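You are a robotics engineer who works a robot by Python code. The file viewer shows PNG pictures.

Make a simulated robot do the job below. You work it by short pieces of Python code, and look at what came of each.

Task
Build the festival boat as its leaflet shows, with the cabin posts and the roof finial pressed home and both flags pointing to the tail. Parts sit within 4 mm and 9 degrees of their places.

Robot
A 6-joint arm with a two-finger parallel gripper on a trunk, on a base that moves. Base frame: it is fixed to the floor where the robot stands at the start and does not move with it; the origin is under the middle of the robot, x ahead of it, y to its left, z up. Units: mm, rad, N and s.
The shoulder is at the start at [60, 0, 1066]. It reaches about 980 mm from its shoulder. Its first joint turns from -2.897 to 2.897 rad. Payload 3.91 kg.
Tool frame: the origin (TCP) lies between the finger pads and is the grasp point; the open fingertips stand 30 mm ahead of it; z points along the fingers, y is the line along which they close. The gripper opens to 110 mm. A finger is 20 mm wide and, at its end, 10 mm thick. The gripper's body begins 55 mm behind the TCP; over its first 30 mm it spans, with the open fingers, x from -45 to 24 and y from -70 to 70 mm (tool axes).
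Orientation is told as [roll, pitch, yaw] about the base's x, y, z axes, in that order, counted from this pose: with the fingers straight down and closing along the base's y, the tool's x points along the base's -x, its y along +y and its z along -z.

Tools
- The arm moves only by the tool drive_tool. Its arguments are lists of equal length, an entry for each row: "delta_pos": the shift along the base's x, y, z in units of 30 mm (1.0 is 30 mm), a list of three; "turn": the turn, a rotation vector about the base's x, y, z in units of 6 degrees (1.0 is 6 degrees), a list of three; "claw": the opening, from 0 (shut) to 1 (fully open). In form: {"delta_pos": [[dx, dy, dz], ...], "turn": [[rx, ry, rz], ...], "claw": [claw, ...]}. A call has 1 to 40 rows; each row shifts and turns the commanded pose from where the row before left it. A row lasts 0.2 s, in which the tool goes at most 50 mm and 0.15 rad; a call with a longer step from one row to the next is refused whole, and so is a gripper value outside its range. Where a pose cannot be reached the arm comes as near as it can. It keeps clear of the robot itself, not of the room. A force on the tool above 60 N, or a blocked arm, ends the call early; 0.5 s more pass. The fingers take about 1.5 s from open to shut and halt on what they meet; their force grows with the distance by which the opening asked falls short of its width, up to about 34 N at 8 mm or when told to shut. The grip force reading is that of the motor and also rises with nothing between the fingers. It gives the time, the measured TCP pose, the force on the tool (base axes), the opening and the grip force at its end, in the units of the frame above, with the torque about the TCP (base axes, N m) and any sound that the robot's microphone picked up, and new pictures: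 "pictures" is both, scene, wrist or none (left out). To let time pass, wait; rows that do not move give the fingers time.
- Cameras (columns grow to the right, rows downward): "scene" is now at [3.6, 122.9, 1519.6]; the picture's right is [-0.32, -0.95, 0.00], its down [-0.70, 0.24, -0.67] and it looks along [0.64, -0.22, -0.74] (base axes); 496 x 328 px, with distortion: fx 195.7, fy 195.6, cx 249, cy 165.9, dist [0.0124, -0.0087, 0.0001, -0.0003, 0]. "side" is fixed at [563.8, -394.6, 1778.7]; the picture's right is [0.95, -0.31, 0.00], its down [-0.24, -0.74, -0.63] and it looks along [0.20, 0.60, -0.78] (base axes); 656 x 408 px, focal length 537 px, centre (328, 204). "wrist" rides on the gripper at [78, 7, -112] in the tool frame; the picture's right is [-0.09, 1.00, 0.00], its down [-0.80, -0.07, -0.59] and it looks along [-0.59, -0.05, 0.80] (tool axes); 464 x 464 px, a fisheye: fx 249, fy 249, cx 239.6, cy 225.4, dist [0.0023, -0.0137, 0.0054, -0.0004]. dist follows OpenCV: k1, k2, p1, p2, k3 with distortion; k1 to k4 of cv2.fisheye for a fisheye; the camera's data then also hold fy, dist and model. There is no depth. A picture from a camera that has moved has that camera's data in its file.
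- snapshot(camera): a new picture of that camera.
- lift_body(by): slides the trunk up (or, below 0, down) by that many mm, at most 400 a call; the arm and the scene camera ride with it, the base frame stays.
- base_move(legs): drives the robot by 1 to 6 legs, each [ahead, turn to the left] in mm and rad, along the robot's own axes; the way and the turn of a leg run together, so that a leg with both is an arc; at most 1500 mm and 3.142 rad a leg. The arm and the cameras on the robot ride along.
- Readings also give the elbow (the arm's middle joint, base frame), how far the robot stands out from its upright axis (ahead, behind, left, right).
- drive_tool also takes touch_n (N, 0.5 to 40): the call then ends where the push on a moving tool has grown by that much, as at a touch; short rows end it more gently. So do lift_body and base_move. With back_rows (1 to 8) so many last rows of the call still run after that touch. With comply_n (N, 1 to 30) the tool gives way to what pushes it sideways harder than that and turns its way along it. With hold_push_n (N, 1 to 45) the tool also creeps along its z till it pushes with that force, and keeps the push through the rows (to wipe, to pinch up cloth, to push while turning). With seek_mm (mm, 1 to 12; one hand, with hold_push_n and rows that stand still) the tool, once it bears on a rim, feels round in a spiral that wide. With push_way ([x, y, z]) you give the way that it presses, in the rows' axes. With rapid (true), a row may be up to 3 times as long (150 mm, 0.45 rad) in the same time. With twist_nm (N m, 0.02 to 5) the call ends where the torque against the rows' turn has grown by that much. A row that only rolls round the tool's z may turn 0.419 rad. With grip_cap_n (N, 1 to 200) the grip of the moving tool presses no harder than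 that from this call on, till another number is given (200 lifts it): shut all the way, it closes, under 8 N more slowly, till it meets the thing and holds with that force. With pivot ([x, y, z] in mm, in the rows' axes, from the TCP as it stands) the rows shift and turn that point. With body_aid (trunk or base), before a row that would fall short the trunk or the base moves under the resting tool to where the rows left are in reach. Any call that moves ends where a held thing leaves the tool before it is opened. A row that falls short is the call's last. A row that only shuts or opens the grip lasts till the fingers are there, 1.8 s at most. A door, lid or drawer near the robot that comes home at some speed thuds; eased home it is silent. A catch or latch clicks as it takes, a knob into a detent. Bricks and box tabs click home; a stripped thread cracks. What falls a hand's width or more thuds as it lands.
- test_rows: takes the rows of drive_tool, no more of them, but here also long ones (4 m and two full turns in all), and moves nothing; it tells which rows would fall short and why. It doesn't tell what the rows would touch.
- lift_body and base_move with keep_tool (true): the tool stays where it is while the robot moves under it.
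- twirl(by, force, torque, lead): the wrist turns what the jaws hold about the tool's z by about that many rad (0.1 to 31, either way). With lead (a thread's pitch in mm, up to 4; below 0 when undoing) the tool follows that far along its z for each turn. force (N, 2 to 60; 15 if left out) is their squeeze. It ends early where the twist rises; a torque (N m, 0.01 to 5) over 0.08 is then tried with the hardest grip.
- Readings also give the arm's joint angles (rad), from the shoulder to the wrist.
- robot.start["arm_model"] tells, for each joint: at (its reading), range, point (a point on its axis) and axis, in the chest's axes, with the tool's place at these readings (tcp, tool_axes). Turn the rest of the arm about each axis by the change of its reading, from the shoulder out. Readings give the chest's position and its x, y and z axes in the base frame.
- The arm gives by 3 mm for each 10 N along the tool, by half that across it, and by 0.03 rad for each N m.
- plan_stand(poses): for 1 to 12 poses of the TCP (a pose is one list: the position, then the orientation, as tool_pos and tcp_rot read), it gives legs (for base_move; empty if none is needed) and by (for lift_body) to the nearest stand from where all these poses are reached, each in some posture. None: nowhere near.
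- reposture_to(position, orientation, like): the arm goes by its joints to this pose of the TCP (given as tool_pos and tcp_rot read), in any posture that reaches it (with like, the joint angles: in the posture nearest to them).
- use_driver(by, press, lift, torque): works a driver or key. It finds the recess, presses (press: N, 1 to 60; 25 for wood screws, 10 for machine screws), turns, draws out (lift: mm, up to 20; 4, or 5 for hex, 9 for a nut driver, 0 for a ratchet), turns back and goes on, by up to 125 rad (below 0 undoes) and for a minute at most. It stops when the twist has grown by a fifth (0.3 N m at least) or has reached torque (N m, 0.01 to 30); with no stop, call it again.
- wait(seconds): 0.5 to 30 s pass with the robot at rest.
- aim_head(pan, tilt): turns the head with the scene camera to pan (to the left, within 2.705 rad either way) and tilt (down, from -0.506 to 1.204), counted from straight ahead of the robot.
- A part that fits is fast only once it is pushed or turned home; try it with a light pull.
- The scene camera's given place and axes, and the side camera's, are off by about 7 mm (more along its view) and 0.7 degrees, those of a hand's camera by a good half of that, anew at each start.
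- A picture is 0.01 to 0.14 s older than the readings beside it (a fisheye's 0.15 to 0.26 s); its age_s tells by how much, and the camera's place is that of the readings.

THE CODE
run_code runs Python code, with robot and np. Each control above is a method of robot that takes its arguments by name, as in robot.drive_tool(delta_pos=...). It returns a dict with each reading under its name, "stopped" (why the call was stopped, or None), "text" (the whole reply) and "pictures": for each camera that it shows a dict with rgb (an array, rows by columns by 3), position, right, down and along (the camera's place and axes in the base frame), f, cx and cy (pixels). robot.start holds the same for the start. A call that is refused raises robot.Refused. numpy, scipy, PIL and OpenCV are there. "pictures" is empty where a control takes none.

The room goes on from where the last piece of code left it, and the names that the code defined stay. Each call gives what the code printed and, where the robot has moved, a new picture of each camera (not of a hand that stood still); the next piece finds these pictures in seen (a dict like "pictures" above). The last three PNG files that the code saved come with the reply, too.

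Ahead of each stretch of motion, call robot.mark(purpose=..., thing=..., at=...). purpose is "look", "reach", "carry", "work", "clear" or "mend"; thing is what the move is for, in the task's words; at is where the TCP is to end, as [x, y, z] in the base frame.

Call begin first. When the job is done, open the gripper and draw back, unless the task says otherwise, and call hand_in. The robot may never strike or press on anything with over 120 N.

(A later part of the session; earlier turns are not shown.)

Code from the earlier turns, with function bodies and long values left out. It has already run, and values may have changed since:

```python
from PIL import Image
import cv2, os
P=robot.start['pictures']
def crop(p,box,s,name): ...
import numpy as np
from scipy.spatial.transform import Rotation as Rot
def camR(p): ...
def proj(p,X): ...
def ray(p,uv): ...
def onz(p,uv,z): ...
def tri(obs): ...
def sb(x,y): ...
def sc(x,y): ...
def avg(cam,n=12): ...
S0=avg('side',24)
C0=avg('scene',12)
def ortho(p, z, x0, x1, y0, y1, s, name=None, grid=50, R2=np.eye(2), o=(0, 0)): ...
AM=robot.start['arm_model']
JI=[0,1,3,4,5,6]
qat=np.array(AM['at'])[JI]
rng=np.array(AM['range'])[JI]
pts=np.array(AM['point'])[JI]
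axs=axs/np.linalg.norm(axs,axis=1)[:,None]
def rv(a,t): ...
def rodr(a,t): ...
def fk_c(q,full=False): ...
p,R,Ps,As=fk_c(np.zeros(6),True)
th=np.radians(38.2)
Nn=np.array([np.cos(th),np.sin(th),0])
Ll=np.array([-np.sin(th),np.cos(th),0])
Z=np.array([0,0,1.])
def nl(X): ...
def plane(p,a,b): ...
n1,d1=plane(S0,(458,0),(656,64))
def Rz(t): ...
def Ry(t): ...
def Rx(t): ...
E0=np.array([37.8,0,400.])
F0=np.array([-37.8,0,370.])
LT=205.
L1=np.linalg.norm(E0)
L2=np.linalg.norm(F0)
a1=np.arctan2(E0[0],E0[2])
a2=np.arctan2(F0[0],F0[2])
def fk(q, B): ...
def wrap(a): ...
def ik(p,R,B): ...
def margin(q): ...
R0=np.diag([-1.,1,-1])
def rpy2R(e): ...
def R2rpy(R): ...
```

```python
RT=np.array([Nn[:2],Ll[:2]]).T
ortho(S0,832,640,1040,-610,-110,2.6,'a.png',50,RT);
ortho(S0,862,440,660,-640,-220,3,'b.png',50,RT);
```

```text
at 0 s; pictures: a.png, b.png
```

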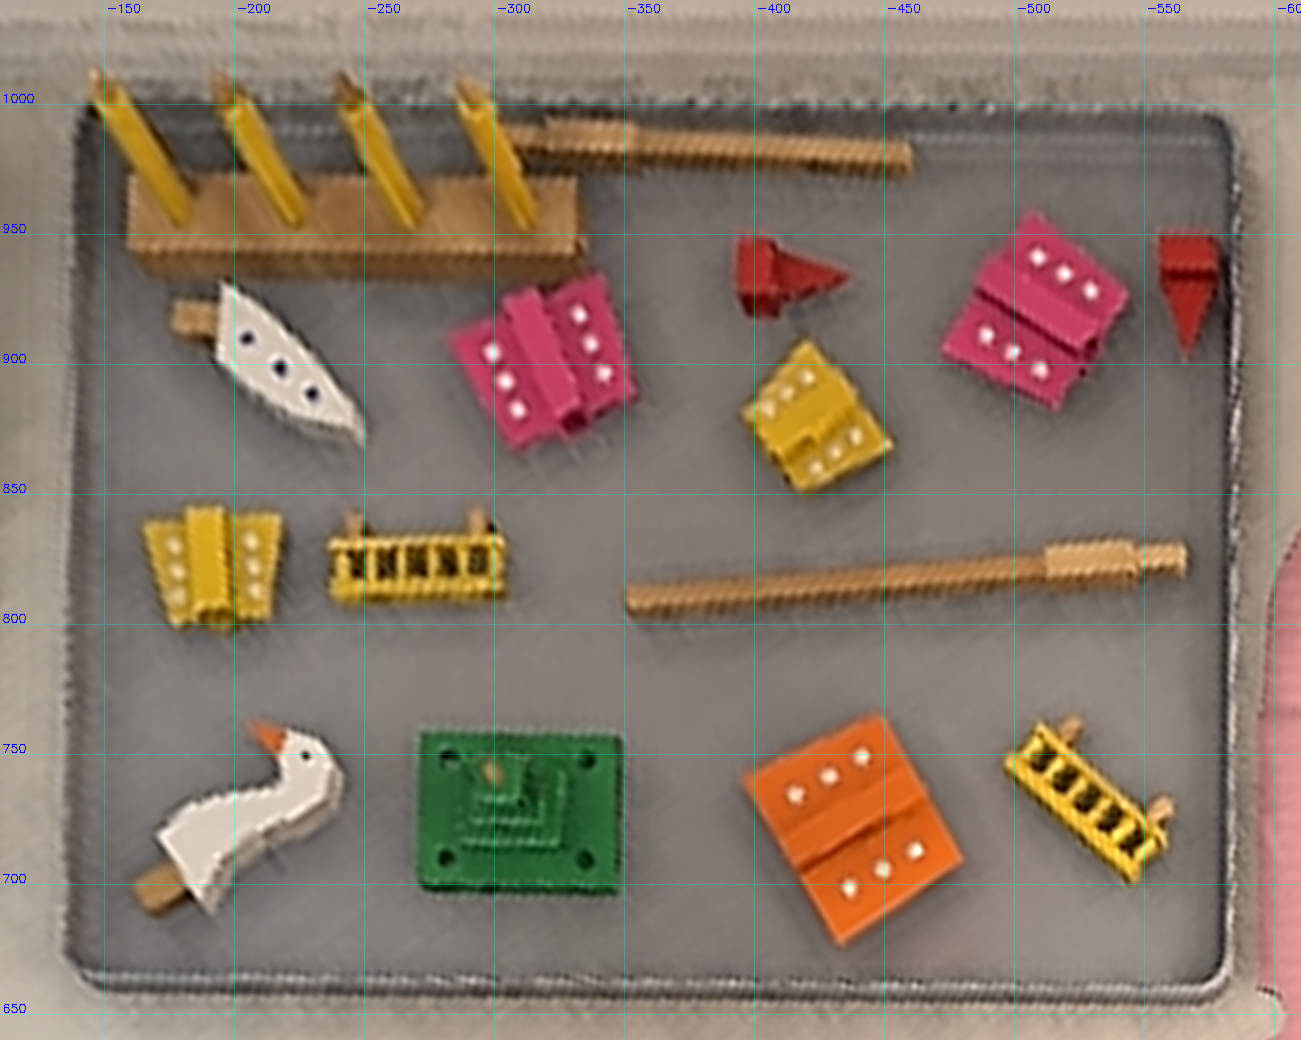

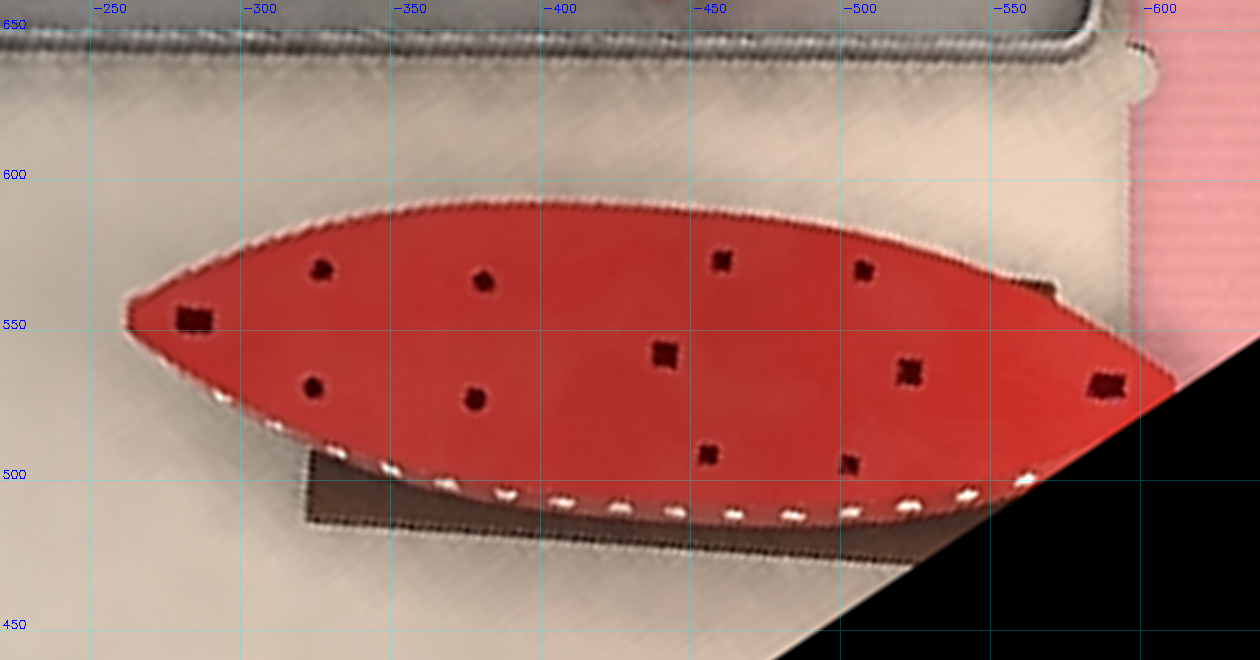

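```python
def W(n,l,z): return n*Nn+l*Ll+z*Z
def D(n,l): v=n*Nn+l*Ll; return v/np.linalg.norm(v)
def toolR(f,u,al,cam):  # cam=+1: camera on the part's top side
    z=-f*np.cos(al)-u*np.sin(al); x=cam*(u*np.cos(al)-f*np.sin(al)); return np.c_[x,np.cross(z,x),z]
hn=Rz(np.radians(-4))@Nn
parts={'swan':((722,-200),(.55,-.83),(531,-588,895),[1]),'tail':((903,-215),(0,-1),(553,-275,890),[1]),
'railA':((822,-270),(-1,0),(571,-484,880),[1,-1]),'railB':((732,-528),(-.72,.69),(507,-480,880),[1,-1]),
'mastL':((818,-480),(-.08,1),(542,-441,940),[1,-1,2,-2]),'mastS':((982,-400),(-.05,-1),(536,-523,940),[1,-1,2,-2]),
'orange':((722,-437),(.5,-.87),(542,-441,930),[1,-1]),'pink1':((900,-320),(-.91,-.42),(542,-441,980),[1,-1]),'pink2':((920,-508),(-.53,-.85),(536,-523,920),[1,-1]),
'yel1':((822,-192),(-1,0),(542,-441,1030),[1,-1]),'yel2':((880,-424),(-.55,.83),(536,-523,970),[1,-1]),
'flag1':((935,-410),(1,0),(542,-430,1070),[1]),'flag2':((930,-567),(0,1),(536,-510,1010),[1]),'flag2b':((930,-567),(0,-1),(536,-510,1010),[-1])}
def best(p,R,B):
    s=ik(p,R,B); return max([margin(q) for q in s],default=-1)
def feas(name,B):
    (pn,pl),u,(qn,ql,qz),fs=parts[name]; out=[]
    for al in range(0,70,10):
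        a=np.radians(al)
        for cam in (1,-1):
            R=toolR(Z,D(*u),a,cam); p=W(pn,pl,830)-22*R[:,2]
            if (p-LT*R[:,2])@Nn>970: continue
            m1=best(p,R,B)
            if m1<.05: continue
            for f in fs:
                ff=np.sign(f)*(hn if abs(f)==1 else np.cross(Z,hn))
                R2=toolR(ff,Z,a,cam); p2=W(qn,ql,qz)-22*R2[:,2]
                if min(best(p2,R2,B),best(p2+30*Z,R2,B))>.05: out.append((al,cam,f))
    return out
for l0 in (-200,-300,-400,-500,-600):
  for n0 in (145,):
    for cz in (950,1066,1180):
        B=(*W(n0,l0,0)[:2],th,cz)
        print(l0,n0,cz,{k:sorted(set(a for a,c,f in feas(k,B))) for k in parts})
```

```text
-200 145 950 {'swan': [30, 40, 50, 60], 'tail': [30, 40, 50, 60], 'railA': [30, 40, 50, 60], 'railB': [20, 30, 40, 50, 60], 'mastL': [0, 10, 20, 30, 40, 50, 60], 'mastS': [], 'orange': [40, 50], 'pink1': [40, 50, 60], 'pink2': [30, 40, 50], 'yel1': [30, 40, 50, 60], 'yel2': [0, 10, 20, 30, 40, 50, 60], 'flag1': [], 'flag2': [50, 60], 'flag2b': []}
-200 145 1066 {'swan': [20, 30, 40, 50, 60], 'tail': [10, 20, 30, 40, 50, 60], 'railA': [0, 10, 20, 30, 40, 50, 60], 'railB': [0, 10, 20, 30, 40, 50, 60], 'mastL': [0, 10, 20, 30, 40, 50, 60], 'mastS': [], 'orange': [20, 30, 40, 50], 'pink1': [30, 40, 50, 60], 'pink2': [10, 20, 30, 40], 'yel1': [30, 40, 50, 60], 'yel2': [0, 10, 20, 30, 40, 50, 60], 'flag1': [], 'flag2': [30, 40, 50, 60], 'flag2b': []}
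-200 145 1180 {'swan': [20, 30, 40, 50, 60], 'tail': [10, 20, 30, 40, 50, 60], 'railA': [0, 10, 20, 30, 40, 50, 60], 'railB': [0, 10, 20, 30, 40, 50, 60], 'mastL': [0, 10, 20, 30, 40, 50, 60], 'mastS': [], 'orange': [0, 10, 20, 30, 40, 50], 'pink1': [20, 30, 40, 50, 60], 'pink2': [], 'yel1': [20, 30, 40, 50, 60], 'yel2': [0, 10, 20, 30, 40, 50, 60], 'flag1': [], 'flag2': [], 'flag2b': []}
-300 145 950 {'swan': [30, 40, 50, 60], 'tail': [30, 40, 50, 60], 'railA': [30, 40, 50, 60], 'railB': [20, 30, 40, 50, 60], 'mastL': [0, 10, 20, 30, 40, 50, 60], 'mastS': [], 'orange': [30, 40, 50, 60], 'pink1': [40, 50, 60], 'pink2': [30, 40, 50, 60], 'yel1': [50, 60], 'yel2': [40, 50, 60], 'flag1': [], 'flag2': [50, 60], 'flag2b': []}
-300 145 1066 {'swan': [20, 30, 40, 50, 60], 'tail': [10, 20, 30, 40, 50, 60], 'railA': [20, 30, 40, 50, 60], 'railB': [10, 20, 30, 40, 50, 60], 'mastL': [0, 10, 20, 30, 40, 50, 60], 'mastS': [], 'orange': [20, 30, 40, 50, 60], 'pink1': [20, 30, 40, 50, 60], 'pink2': [20, 30, 40, 50, 60], 'yel1': [30, 40, 50, 60], 'yel2': [20, 30, 40, 50, 60], 'flag1': [], 'flag2': [30, 40, 50, 60], 'flag2b': []}
-300 145 1180 {'swan': [10, 20, 30, 40, 50, 60], 'tail': [10, 20, 30, 40, 50, 60], 'railA': [10, 20, 30, 40, 50, 60], 'railB': [0, 10, 20, 30, 40, 50, 60], 'mastL': [0, 10, 20, 30, 40, 50, 60], 'mastS': [], 'orange': [10, 20, 30, 40, 50, 60], 'pink1': [10, 20, 30, 40, 50, 60], 'pink2': [0, 10, 20, 30, 40, 50, 60], 'yel1': [20, 30, 40, 50, 60], 'yel2': [10, 20, 30, 40, 50, 60], 'flag1': [], 'flag2': [20, 30, 40, 50, 60], 'flag2b': []}
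-400 145 950 {'swan': [30, 40, 50, 60], 'tail': [30, 40, 50, 60], 'railA': [30, 40, 50, 60], 'railB': [20, 30, 40, 50, 60], 'mastL': [0, 10, 20, 30, 40, 50, 60], 'mastS': [], 'orange': [30, 40, 50, 60], 'pink1': [40, 50, 60], 'pink2': [30, 40, 50, 60], 'yel1': [50, 60], 'yel2': [40, 50, 60], 'flag1': [], 'flag2': [50, 60], 'flag2b': []}
-400 145 1066 {'swan': [10, 20, 30, 40, 50, 60], 'tail': [10, 20, 30, 40, 50, 60], 'railA': [20, 30, 40, 50, 60], 'railB': [0, 10, 20, 30, 40, 50, 60], 'mastL': [0, 10, 20, 30, 40, 50, 60], 'mastS': [], 'orange': [20, 30, 40, 50, 60], 'pink1': [20, 30, 40, 50, 60], 'pink2': [20, 30, 40, 50, 60], 'yel1': [30, 40, 50, 60], 'yel2': [20, 30, 40, 50, 60], 'flag1': [], 'flag2': [30, 40, 50, 60], 'flag2b': []}
-400 145 1180 {'swan': [10, 20, 30, 40, 50, 60], 'tail': [10, 20, 30, 40, 50, 60], 'railA': [10, 20, 30, 40, 50, 60], 'railB': [0, 10, 20, 30, 40, 50, 60], 'mastL': [0, 10, 20, 30, 40, 50, 60], 'mastS': [], 'orange': [10, 20, 30, 40, 50, 60], 'pink1': [10, 20, 30, 40, 50, 60], 'pink2': [10, 20, 30, 40, 50, 60], 'yel1': [10, 20, 30, 40, 50, 60], 'yel2': [10, 20, 30, 40, 50, 60], 'flag1': [], 'flag2': [10, 20, 30, 40, 50, 60], 'flag2b': []}
-500 145 950 {'swan': [30, 40, 50, 60], 'tail': [30, 40, 50, 60], 'railA': [30, 40, 50, 60], 'railB': [20, 30, 40, 50, 60], 'mastL': [0, 10, 20, 30, 40, 50, 60], 'mastS': [], 'orange': [30, 40, 50, 60], 'pink1': [40, 50, 60], 'pink2': [30, 40, 50, 60], 'yel1': [50, 60], 'yel2': [40, 50, 60], 'flag1': [], 'flag2': [50, 60], 'flag2b': [60]}
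-500 145 1066 {'swan': [10, 20, 30, 40, 50, 60], 'tail': [20, 30, 40, 50, 60], 'railA': [10, 20, 30, 40, 50, 60], 'railB': [0, 10, 20, 30, 40, 50, 60], 'mastL': [0, 10, 20, 30, 40, 50, 60], 'mastS': [], 'orange': [10, 20, 30, 40, 50, 60], 'pink1': [20, 30, 40, 50, 60], 'pink2': [10, 20, 30, 40, 50, 60], 'yel1': [30, 40, 50, 60], 'yel2': [20, 30, 40, 50, 60], 'flag1': [], 'flag2': [30, 40, 50, 60], 'flag2b': []}
-500 145 1180 {'swan': [0, 10, 20, 30, 40, 50, 60], 'tail': [10, 20, 30, 40, 50, 60], 'railA': [10, 20, 30, 40, 50, 60], 'railB': [0, 10, 20, 30, 40, 50, 60], 'mastL': [0, 10, 20, 30, 40, 50, 60], 'mastS': [], 'orange': [10, 20, 30, 40, 50, 60], 'pink1': [10, 20, 30, 40, 50, 60], 'pink2': [0, 10, 20, 30, 40, 50, 60], 'yel1': [10, 20, 30, 40, 50, 60], 'yel2': [10, 20, 30, 40, 50, 60], 'flag1': [], 'flag2': [10, 20, 30, 40, 50, 60], 'flag2b': []}
-600 145 950 {'swan': [20, 30, 40, 50, 60], 'tail': [30, 40, 50, 60], 'railA': [30, 40, 50, 60], 'railB': [20, 30, 40, 50, 60], 'mastL': [0, 10, 20, 30, 40, 50, 60], 'mastS': [], 'orange': [30, 40, 50, 60], 'pink1': [40, 50, 60], 'pink2': [30, 40, 50, 60], 'yel1': [40, 50, 60], 'yel2': [40, 50, 60], 'flag1': [], 'flag2': [50, 60], 'flag2b': [50, 60]}
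-600 145 1066 {'swan': [10, 20, 30, 40, 50, 60], 'tail': [20, 30, 40, 50, 60], 'railA': [20, 30, 40, 50, 60], 'railB': [0, 10, 20, 30, 40, 50, 60], 'mastL': [0, 10, 20, 30, 40, 50, 60], 'mastS': [], 'orange': [20, 30, 40, 50, 60], 'pink1': [20, 30, 40, 50, 60], 'pink2': [10, 20, 30, 40, 50, 60], 'yel1': [30, 40, 50, 60], 'yel2': [20, 30, 40, 50, 60], 'flag1': [], 'flag2': [20, 30, 40, 50, 60], 'flag2b': []}
-600 145 1180 {'swan': [0, 10, 20, 30, 40, 50, 60], 'tail': [30, 40, 50, 60], 'railA': [10, 20, 30, 40, 50, 60], 'railB': [0, 10, 20, 30, 40, 50, 60], 'mastL': [0, 10, 20, 30, 40, 50, 60], 'mastS': [], 'orange': [10, 20, 30, 40, 50, 60], 'pink1': [10, 20, 30, 40, 50, 60], 'pink2': [0, 10, 20, 30, 40, 50, 60], 'yel1': [10, 20, 30, 40, 50, 60], 'yel2': [10, 20, 30, 40, 50, 60], 'flag1': [], 'flag2': [10, 20, 30, 40], 'flag2b': []}
at 0 s; pictures: none, as the robot has not moved
```

```python
Wp=P['wrist']
for z in (0,200,300,400): print(z,onz(Wp,[(240,40),(345,40),(235,0),(350,0)],z)[:,:2].round().tolist())
print('stool',onz(C0,[(402,203),(413,236),(457,244)],0))
ortho(Wp,0,-600,1400,-1400,600,.5,'a.png',200);
ortho(C0,0,-600,1400,-1400,600,.5,'b.png',200);
crop(Wp,(200,0,464,320),4,'c.png')
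```

```text
0 [[220.0, -213.0], [211.0, 280.0], [15.0, -217.0], [-12.0, 321.0]]
200 [[242.0, -216.0], [234.0, 196.0], [71.0, -219.0], [49.0, 230.0]]
300 [[253.0, -217.0], [246.0, 154.0], [99.0, -220.0], [79.0, 184.0]]
400 [[264.0, -218.0], [258.0, 111.0], [127.0, -221.0], [109.0, 138.0]]
stool [[  445.69 -1466.47     0.  ]
 [  184.15 -1304.15     0.  ]
 [   25.06 -1573.44     0.  ]]
at 0 s; pictures: a.png, b.png, c.png
```

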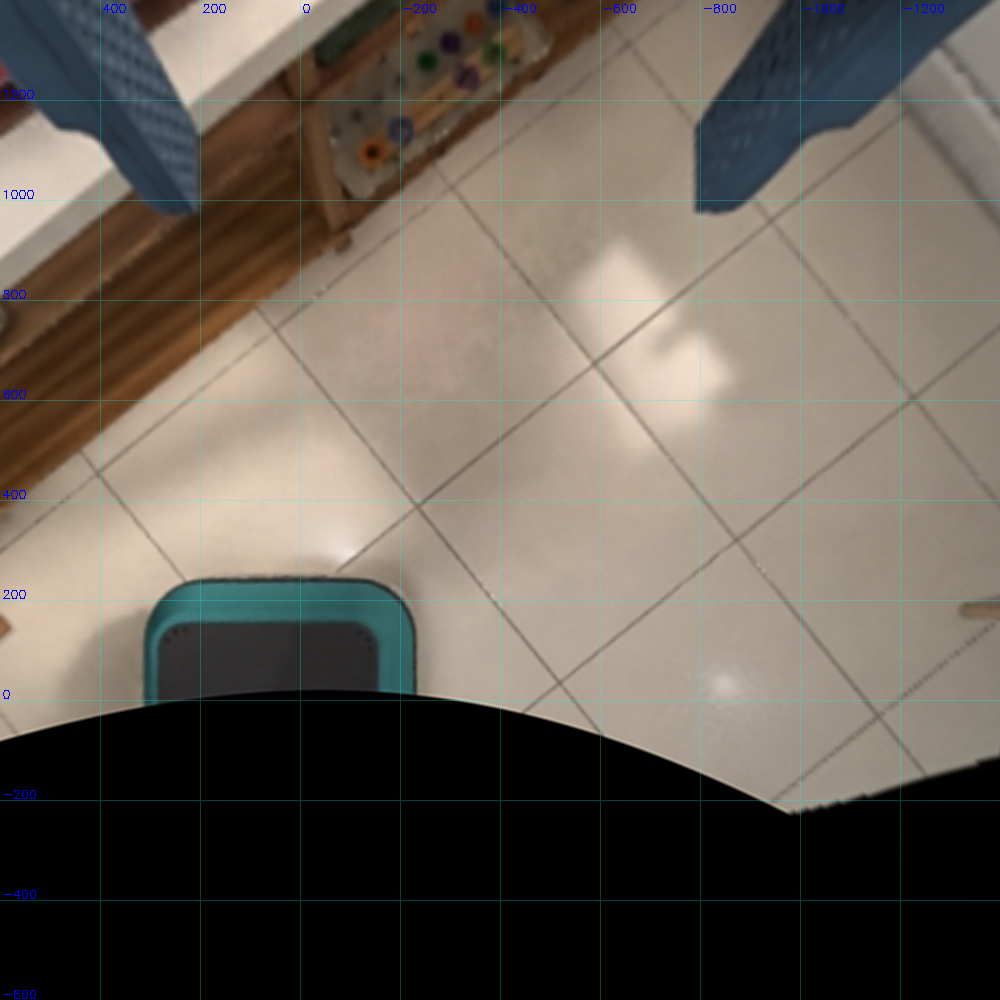

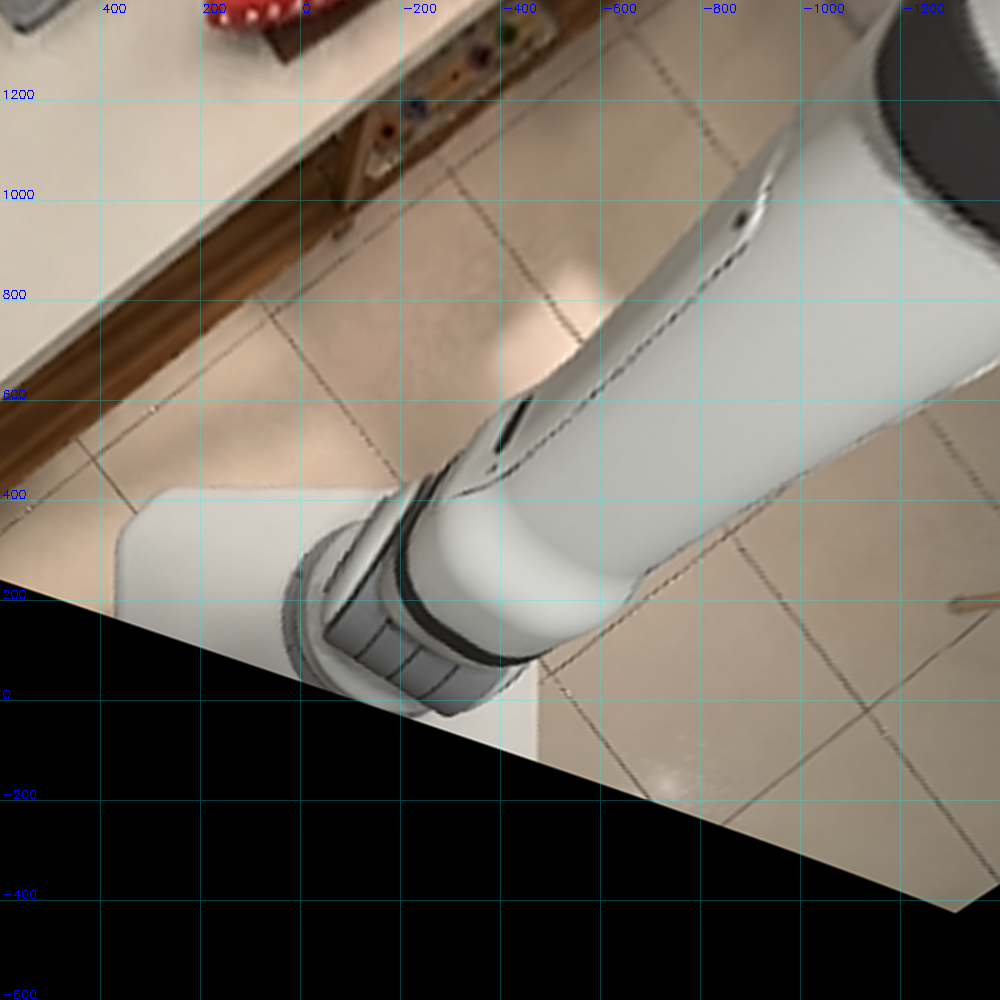

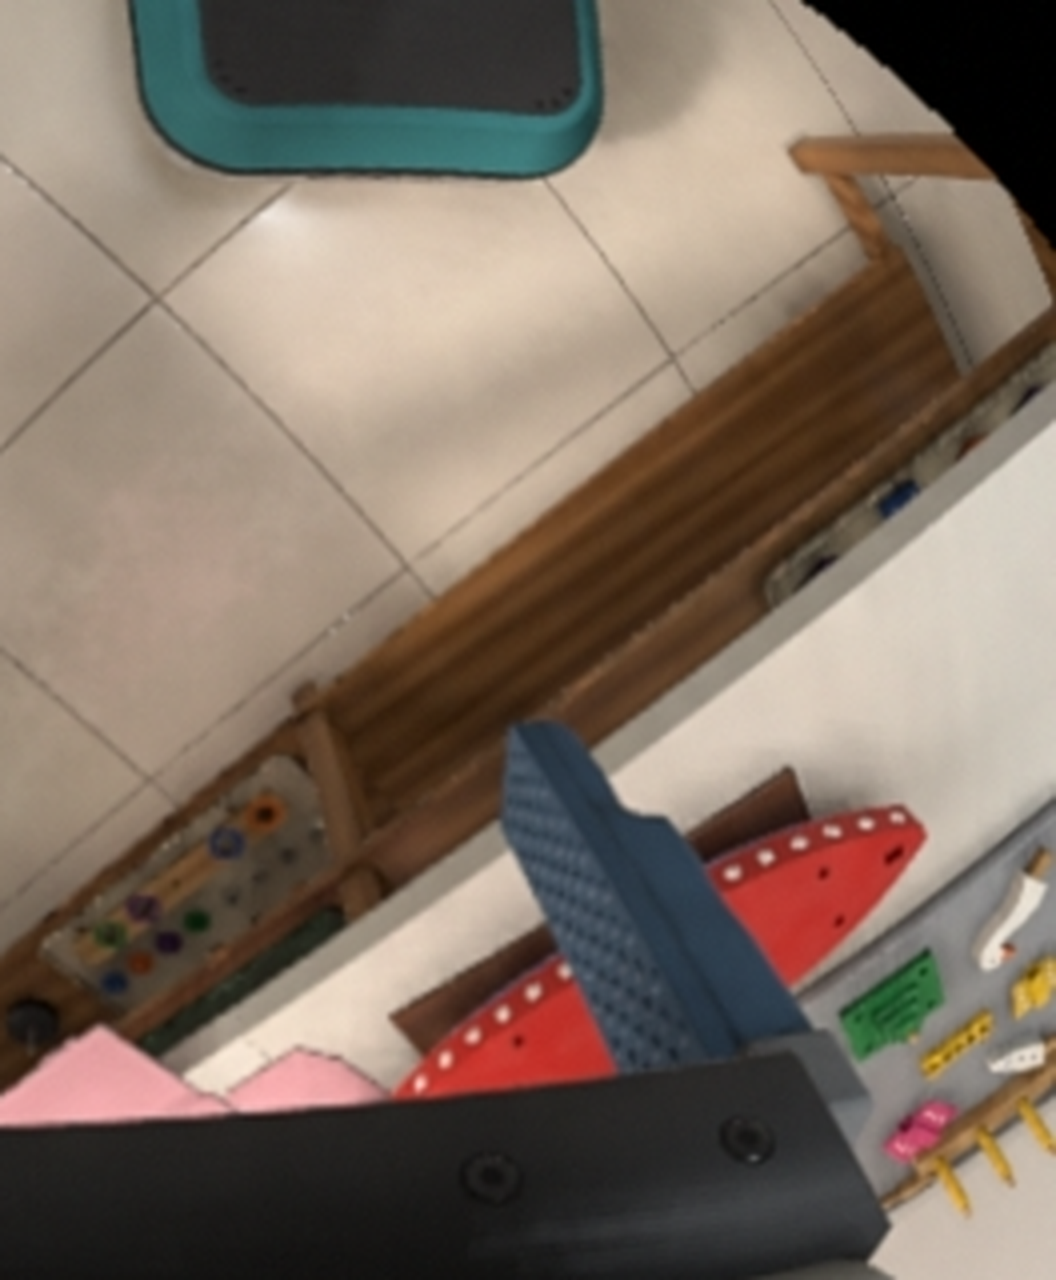

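```python
st={}
def upd(r):
    st['p']=np.array(r['tool_pos'],float); st['R']=rpy2R(r['tcp_rot']); st['q']=np.array(r['joint angles'])[JI]
    b=r['robot x, y, heading']; c=r['chest position']; ax=np.array(r['chest axes'])
    st['B']=(c[0],c[1],np.arctan2(ax[0][1],ax[0][0]),c[2]); st['open']=r['opening']; st['r']=r
    return r
def show(r):
    print('stop:',r['stopped'],'| t',r['time_s'],'nl',nl(st['p'])[0],'F(nlz)',nl(np.array(r['force']))[0],'M',r['moment'],'open',r['opening'],'grip',r['gripper_force'],'q',st['q'])
    keys=('time_s','tool_pos','tcp_rot','force','moment','opening','gripper_force','joint angles','elbow','trunk travel','robot x','stands out','chest','head pan')
    for l in r['text'].split('\n'):
        if not l.startswith(keys): print('   ',l)
robot.mark(purpose='reach',thing='the boat parts on the tray',at=W(591,-584,1092).tolist())
r=upd(robot.base_move(legs=[[80*np.radians(51.8),-np.radians(51.8)],[157,0],[130*np.pi/2,np.pi/2]])); show(r)
print(r['text'])
print(nl(np.array([*st['B'][:2],0])),np.degrees(st['B'][2]))
```

```text
stop: None | t 8.1 nl [ 589.47 -617.33 1093.5 ] F(nlz) [ 0.71 -0.56 -0.2 ] M [-0.02, 0.0, -0.02] open 110.0 grip 0.0 q [ 0.56  0.16  1.95 -0.    1.03 -0.56]
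    cut short: leg 3
time_s: 8.1
tool_pos: [845.0, -120.6, 1093.5]
tcp_rot: [-0.002, 0.001, 0.648]
force: [0.9, 0.0, -0.2]
moment: [-0.02, 0.0, -0.02]
opening: 110.0
gripper_force: 0.0
joint angles: [0.559, 0.162, 0.0, 1.946, -0.003, 1.035, -0.559]
elbow: [509.5, -147.1, 1454.4]
trunk travel left (down, up): [-491.0, 119.0]
robot x, y, heading: [363.0, -194.2, 0.643]
stands out: [489.0, 260.0, 263.0, 303.0]
chest position: [360.2, -194.9, 1065.9]
chest axes: [[0.7973, 0.6035, 0.0], [-0.6035, 0.7973, -0.0001], [-0.0001, 0.0001, 1.0]]
head pan, tilt: [-0.326, 0.836]
cut short: leg 3
[[ 162.54 -375.91    0.  ]] 37.12315853758629
at 8 s; pictures: scene, wrist, side
```

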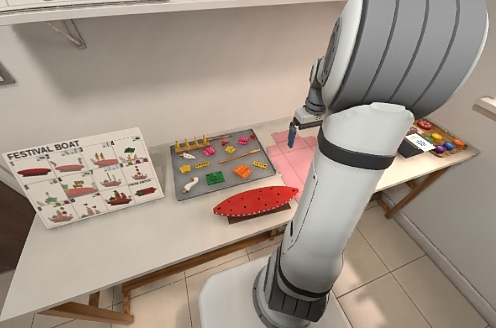

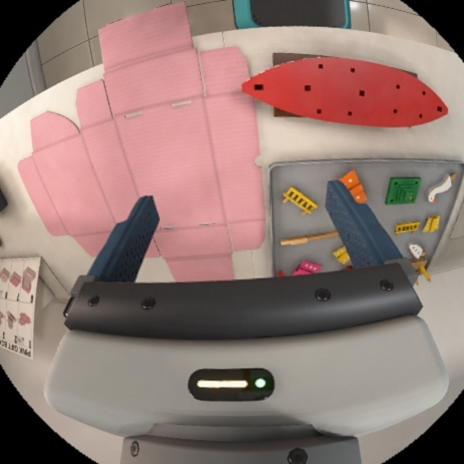

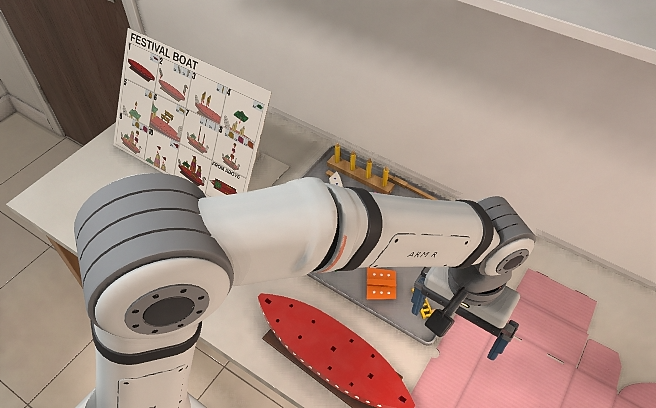

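```python
C1=avg('scene',16); W1=avg('wrist',8); S1=avg('side',8)
crop(C1,(160,120,310,230),8,'a.png')
crop(W1,(230,30,464,290),5,'b.png')
crop(C1,(0,120,170,235),8,'c.png')
```

```text
at 8 s; pictures: a.png, b.png, c.png
```

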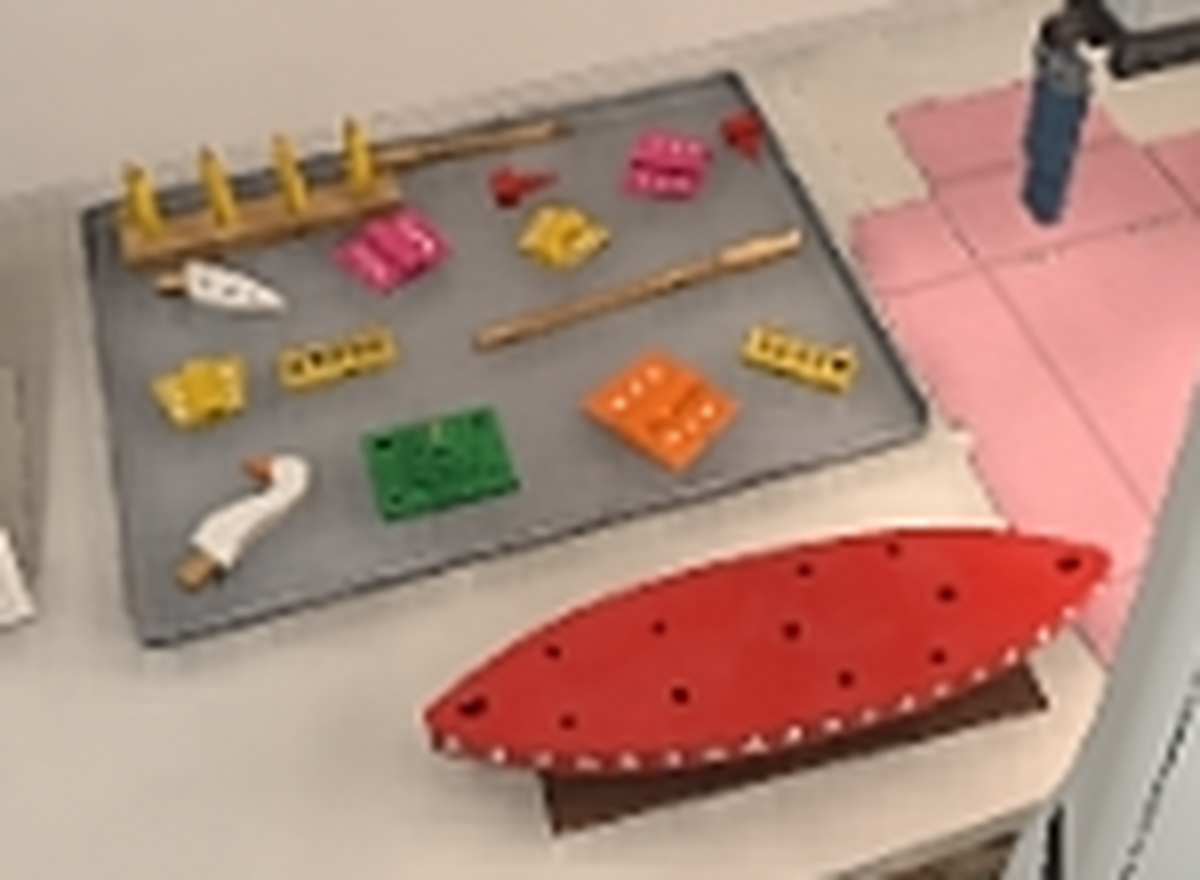

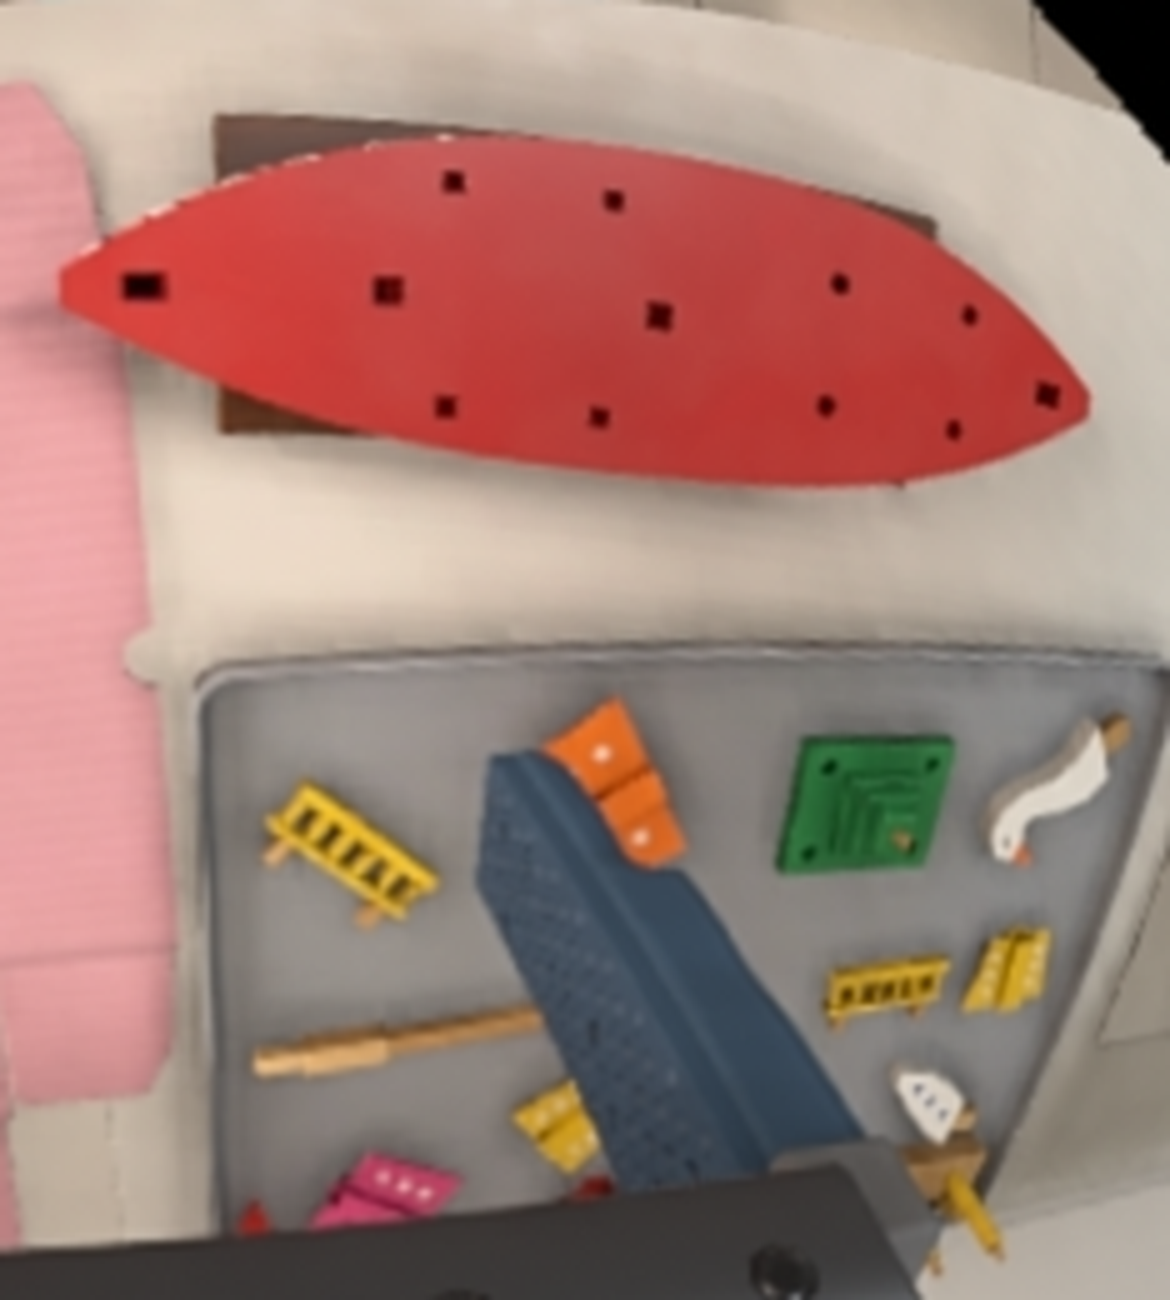

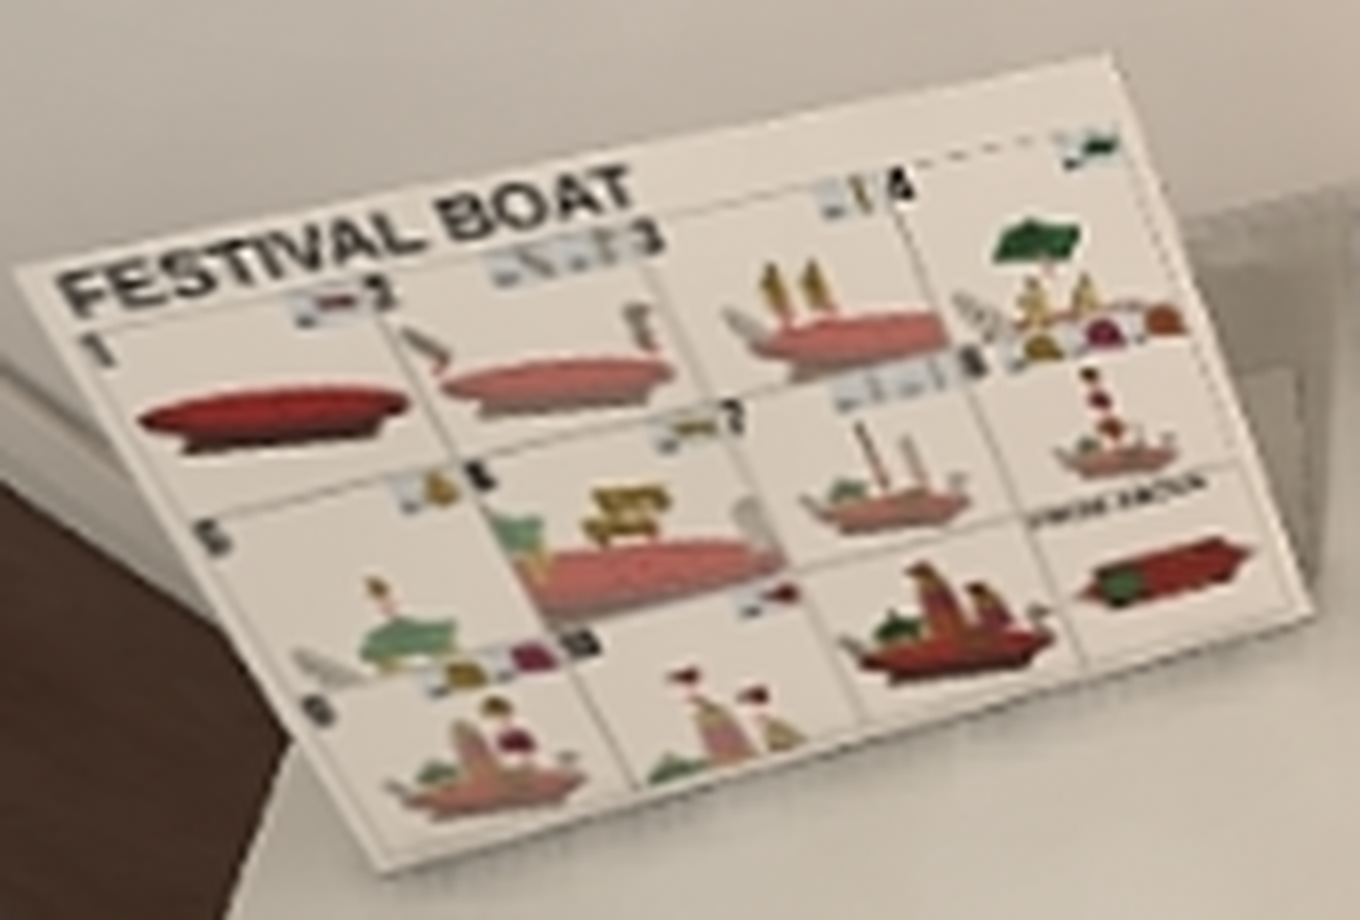

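```python
crop(C1,(380,100,496,190),10,'a.png')
crop(W1,(0,0,464,464),2.6,'b.png')
crop(C1,(0,0,496,328),2.8,'c.png')
```

```text
at 8 s; pictures: a.png, b.png, c.png
```

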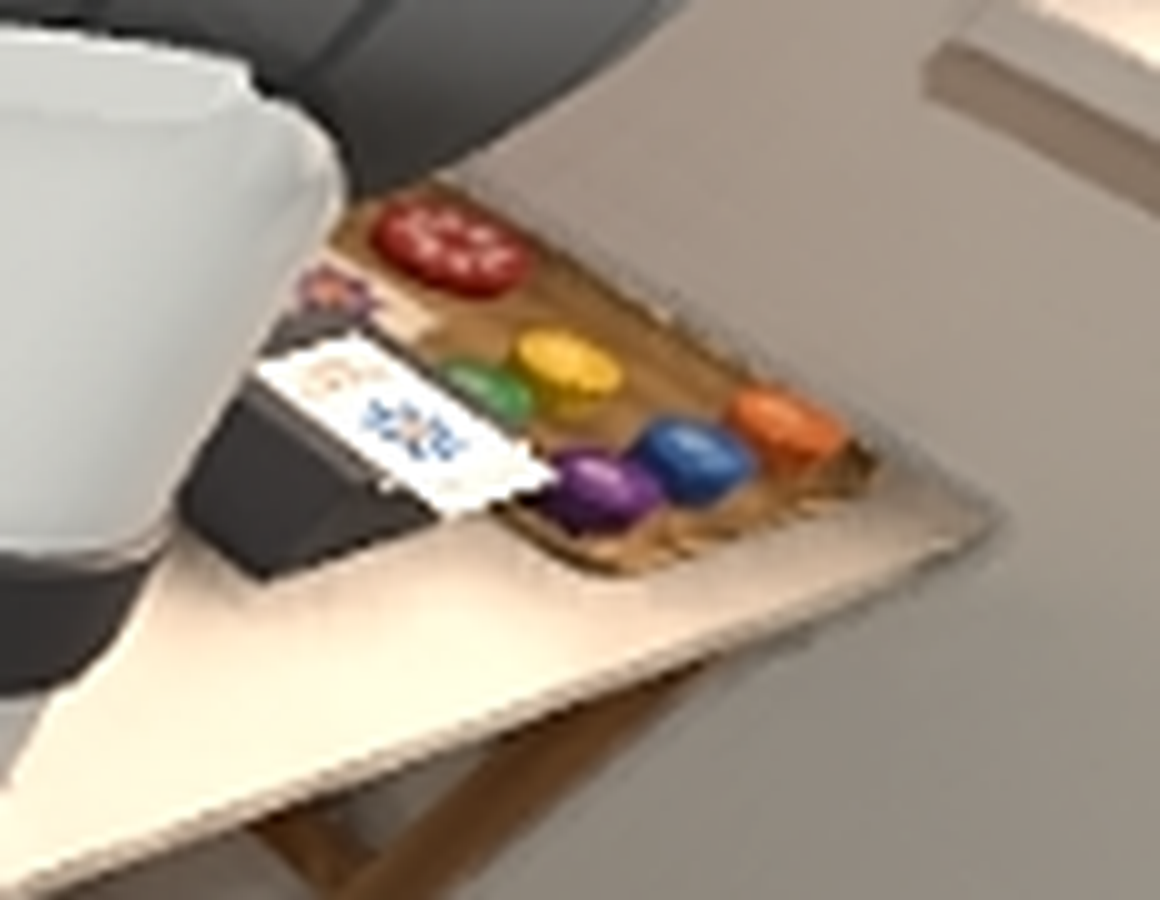

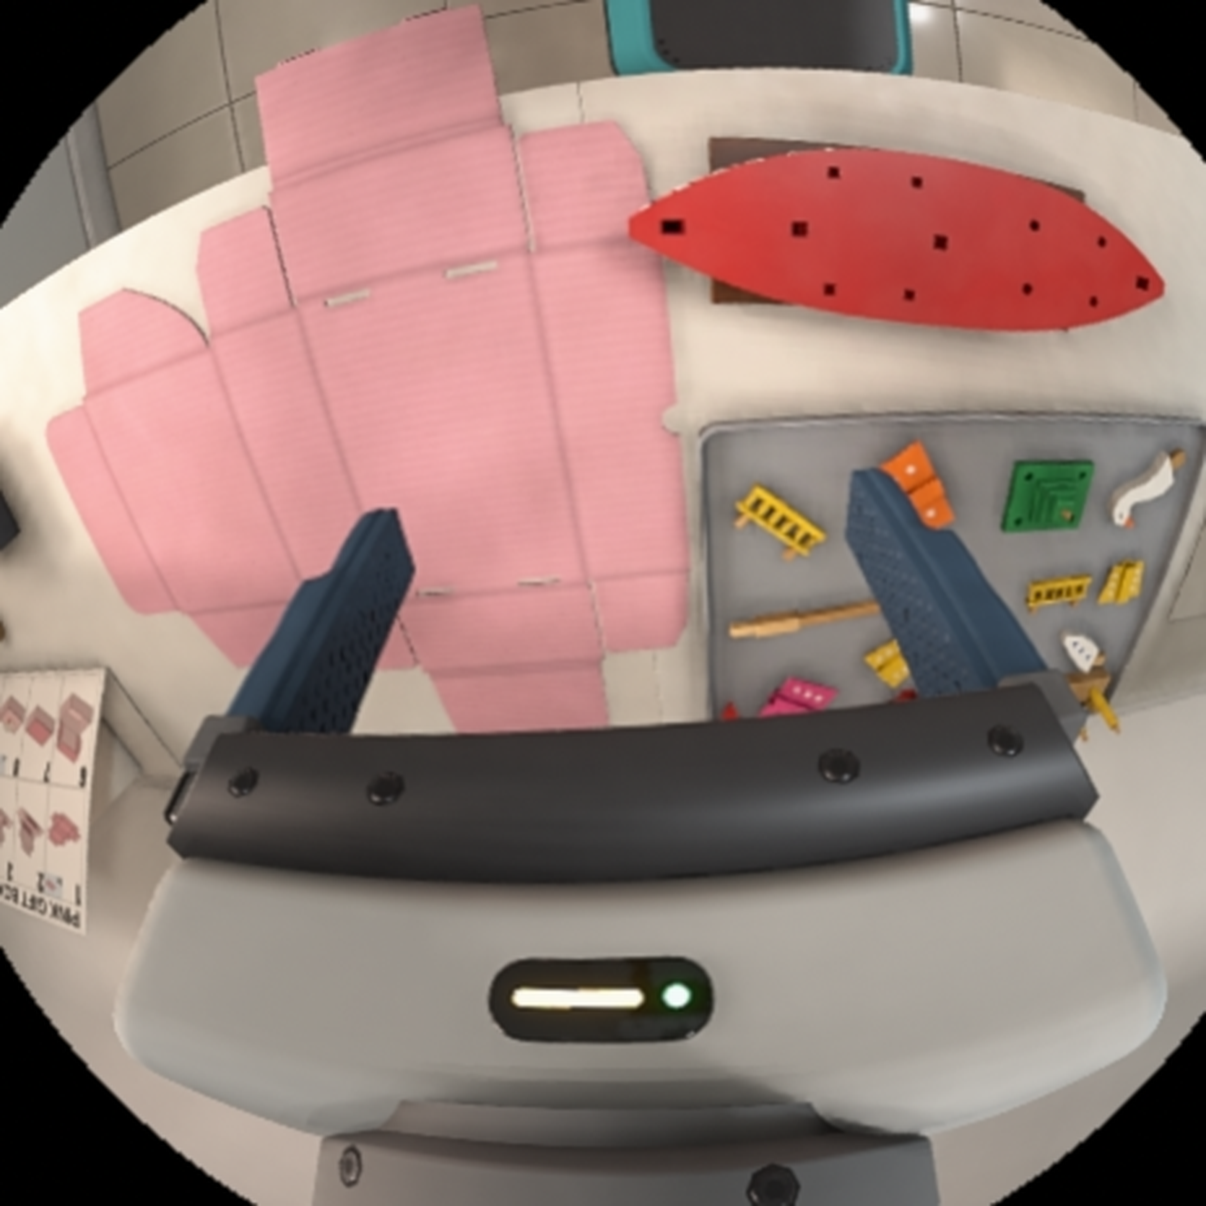

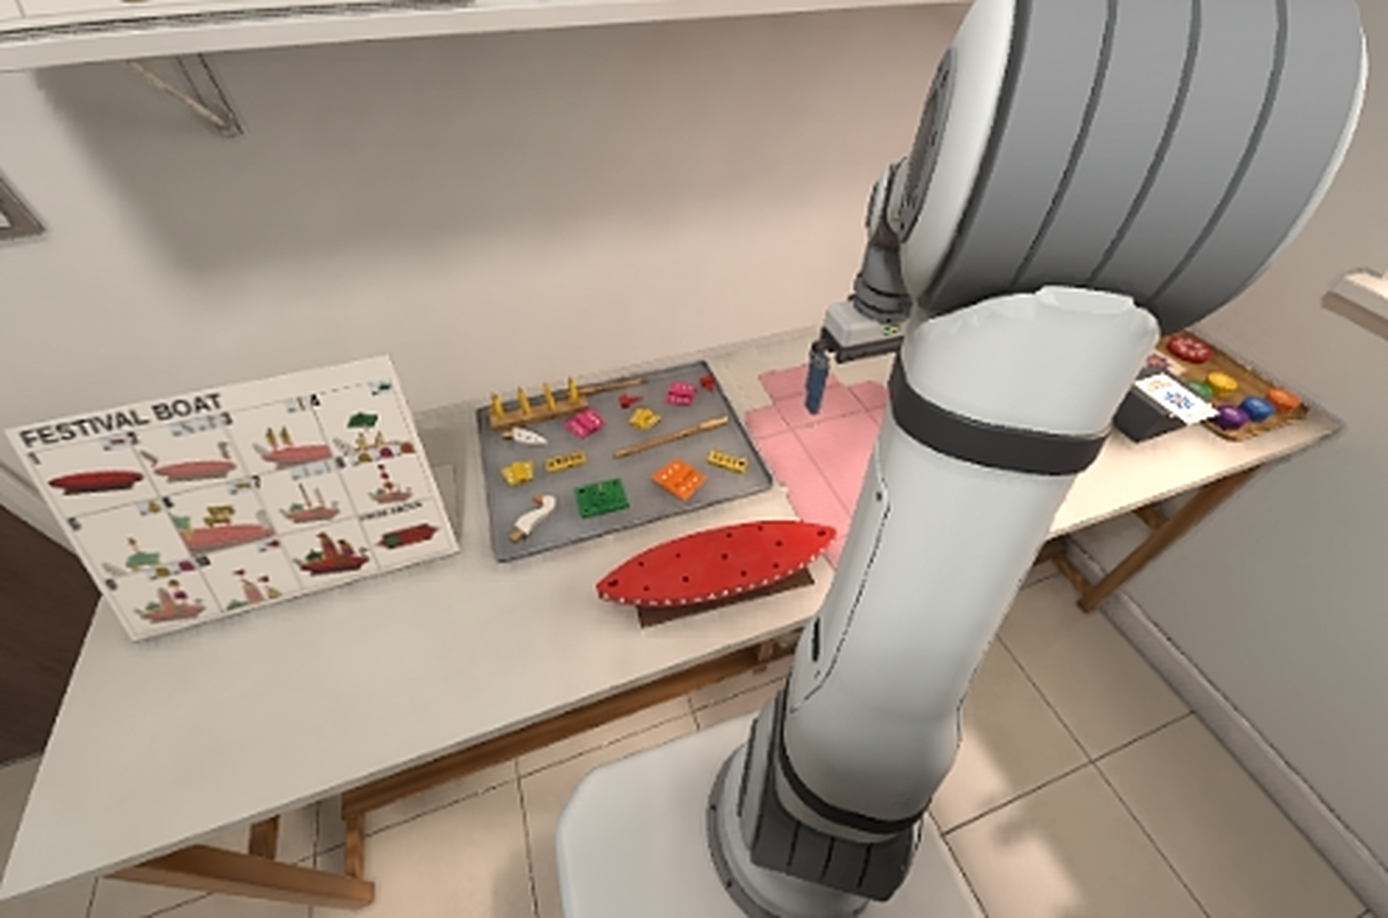

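```python
def toolpts(X,p=None,R=None):
    p=st['p'] if p is None else p; R=st['R'] if R is None else R
    return np.atleast_2d(np.array(X,float))@R.T+p
def boxedges(lo,hi):
    c=np.array([[x,y,z] for x in(lo[0],hi[0]) for y in(lo[1],hi[1]) for z in(lo[2],hi[2])],float)
    return [(c[i],c[j]) for i in range(8) for j in range(i+1,8) if bin(i^j).count('1')==1]
def overlay(p,box,s,segs=(),dots=(),name=None,col=(0,255,0),rot=False):
    x0,y0,x1,y1=box
    M=np.float32([[s,0,-x0*s+(s-1)/2],[0,s,-y0*s+(s-1)/2]])
    im=cv2.warpAffine(p['rgb'],M,(int((x1-x0)*s),int((y1-y0)*s)),flags=cv2.INTER_CUBIC)
    f=lambda X:(proj(p,X)-[x0,y0])*s+(s-1)/2
    for a,b in segs:
        uv=f(np.linspace(a,b,8)); cv2.polylines(im,[np.round(uv*16).astype(np.int32)],False,col,1,cv2.LINE_AA,4)
    for X in dots:
        u=f(X)[0]; cv2.drawMarker(im,(int(round(u[0])),int(round(u[1]))),(0,255,255),cv2.MARKER_CROSS,9,1)
    if rot: im=im[::-1,::-1]
    if name: Image.fromarray(im).save(name)
    return im
G=boxedges((-10,55,-55),(10,65,30))+boxedges((-10,-65,-55),(10,-55,30))+boxedges((-45,-70,-85),(24,70,-55))
sg=[(toolpts(a)[0],toolpts(b)[0]) for a,b in G]
overlay(S1,(400,190,550,370),6,sg,[toolpts([78,7,-112]),toolpts([0,0,-205])],'a.png')
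overlay(W1,(50,160,450,400),3.4,sg,[],'b.png')
overlay(C1,(275,50,335,160),9,sg,[],'c.png')
Rtc=st['R'].T@camR(W1).T; ptc=st['R'].T@(W1['position']-st['p']); print(np.round(Rtc,4).tolist(),ptc)
Ra=rpy2R(robot.start['tcp_rot']); print(np.round(Ra.T@camR(Wp).T,4).tolist(),Ra.T@(Wp['position']-robot.start['tool_pos']))
```

```text
[[-0.0868, -0.802, -0.5909], [0.9962, -0.0696, -0.0519], [0.0006, -0.5933, 0.805]] [  76.76    6.88 -111.34]
[[-0.0902, -0.8005, -0.5925], [0.9959, -0.0736, -0.0521], [-0.0019, -0.5947, 0.8039]] [  78.61    5.97 -112.03]
at 8 s; pictures: a.png, b.png, c.png
```

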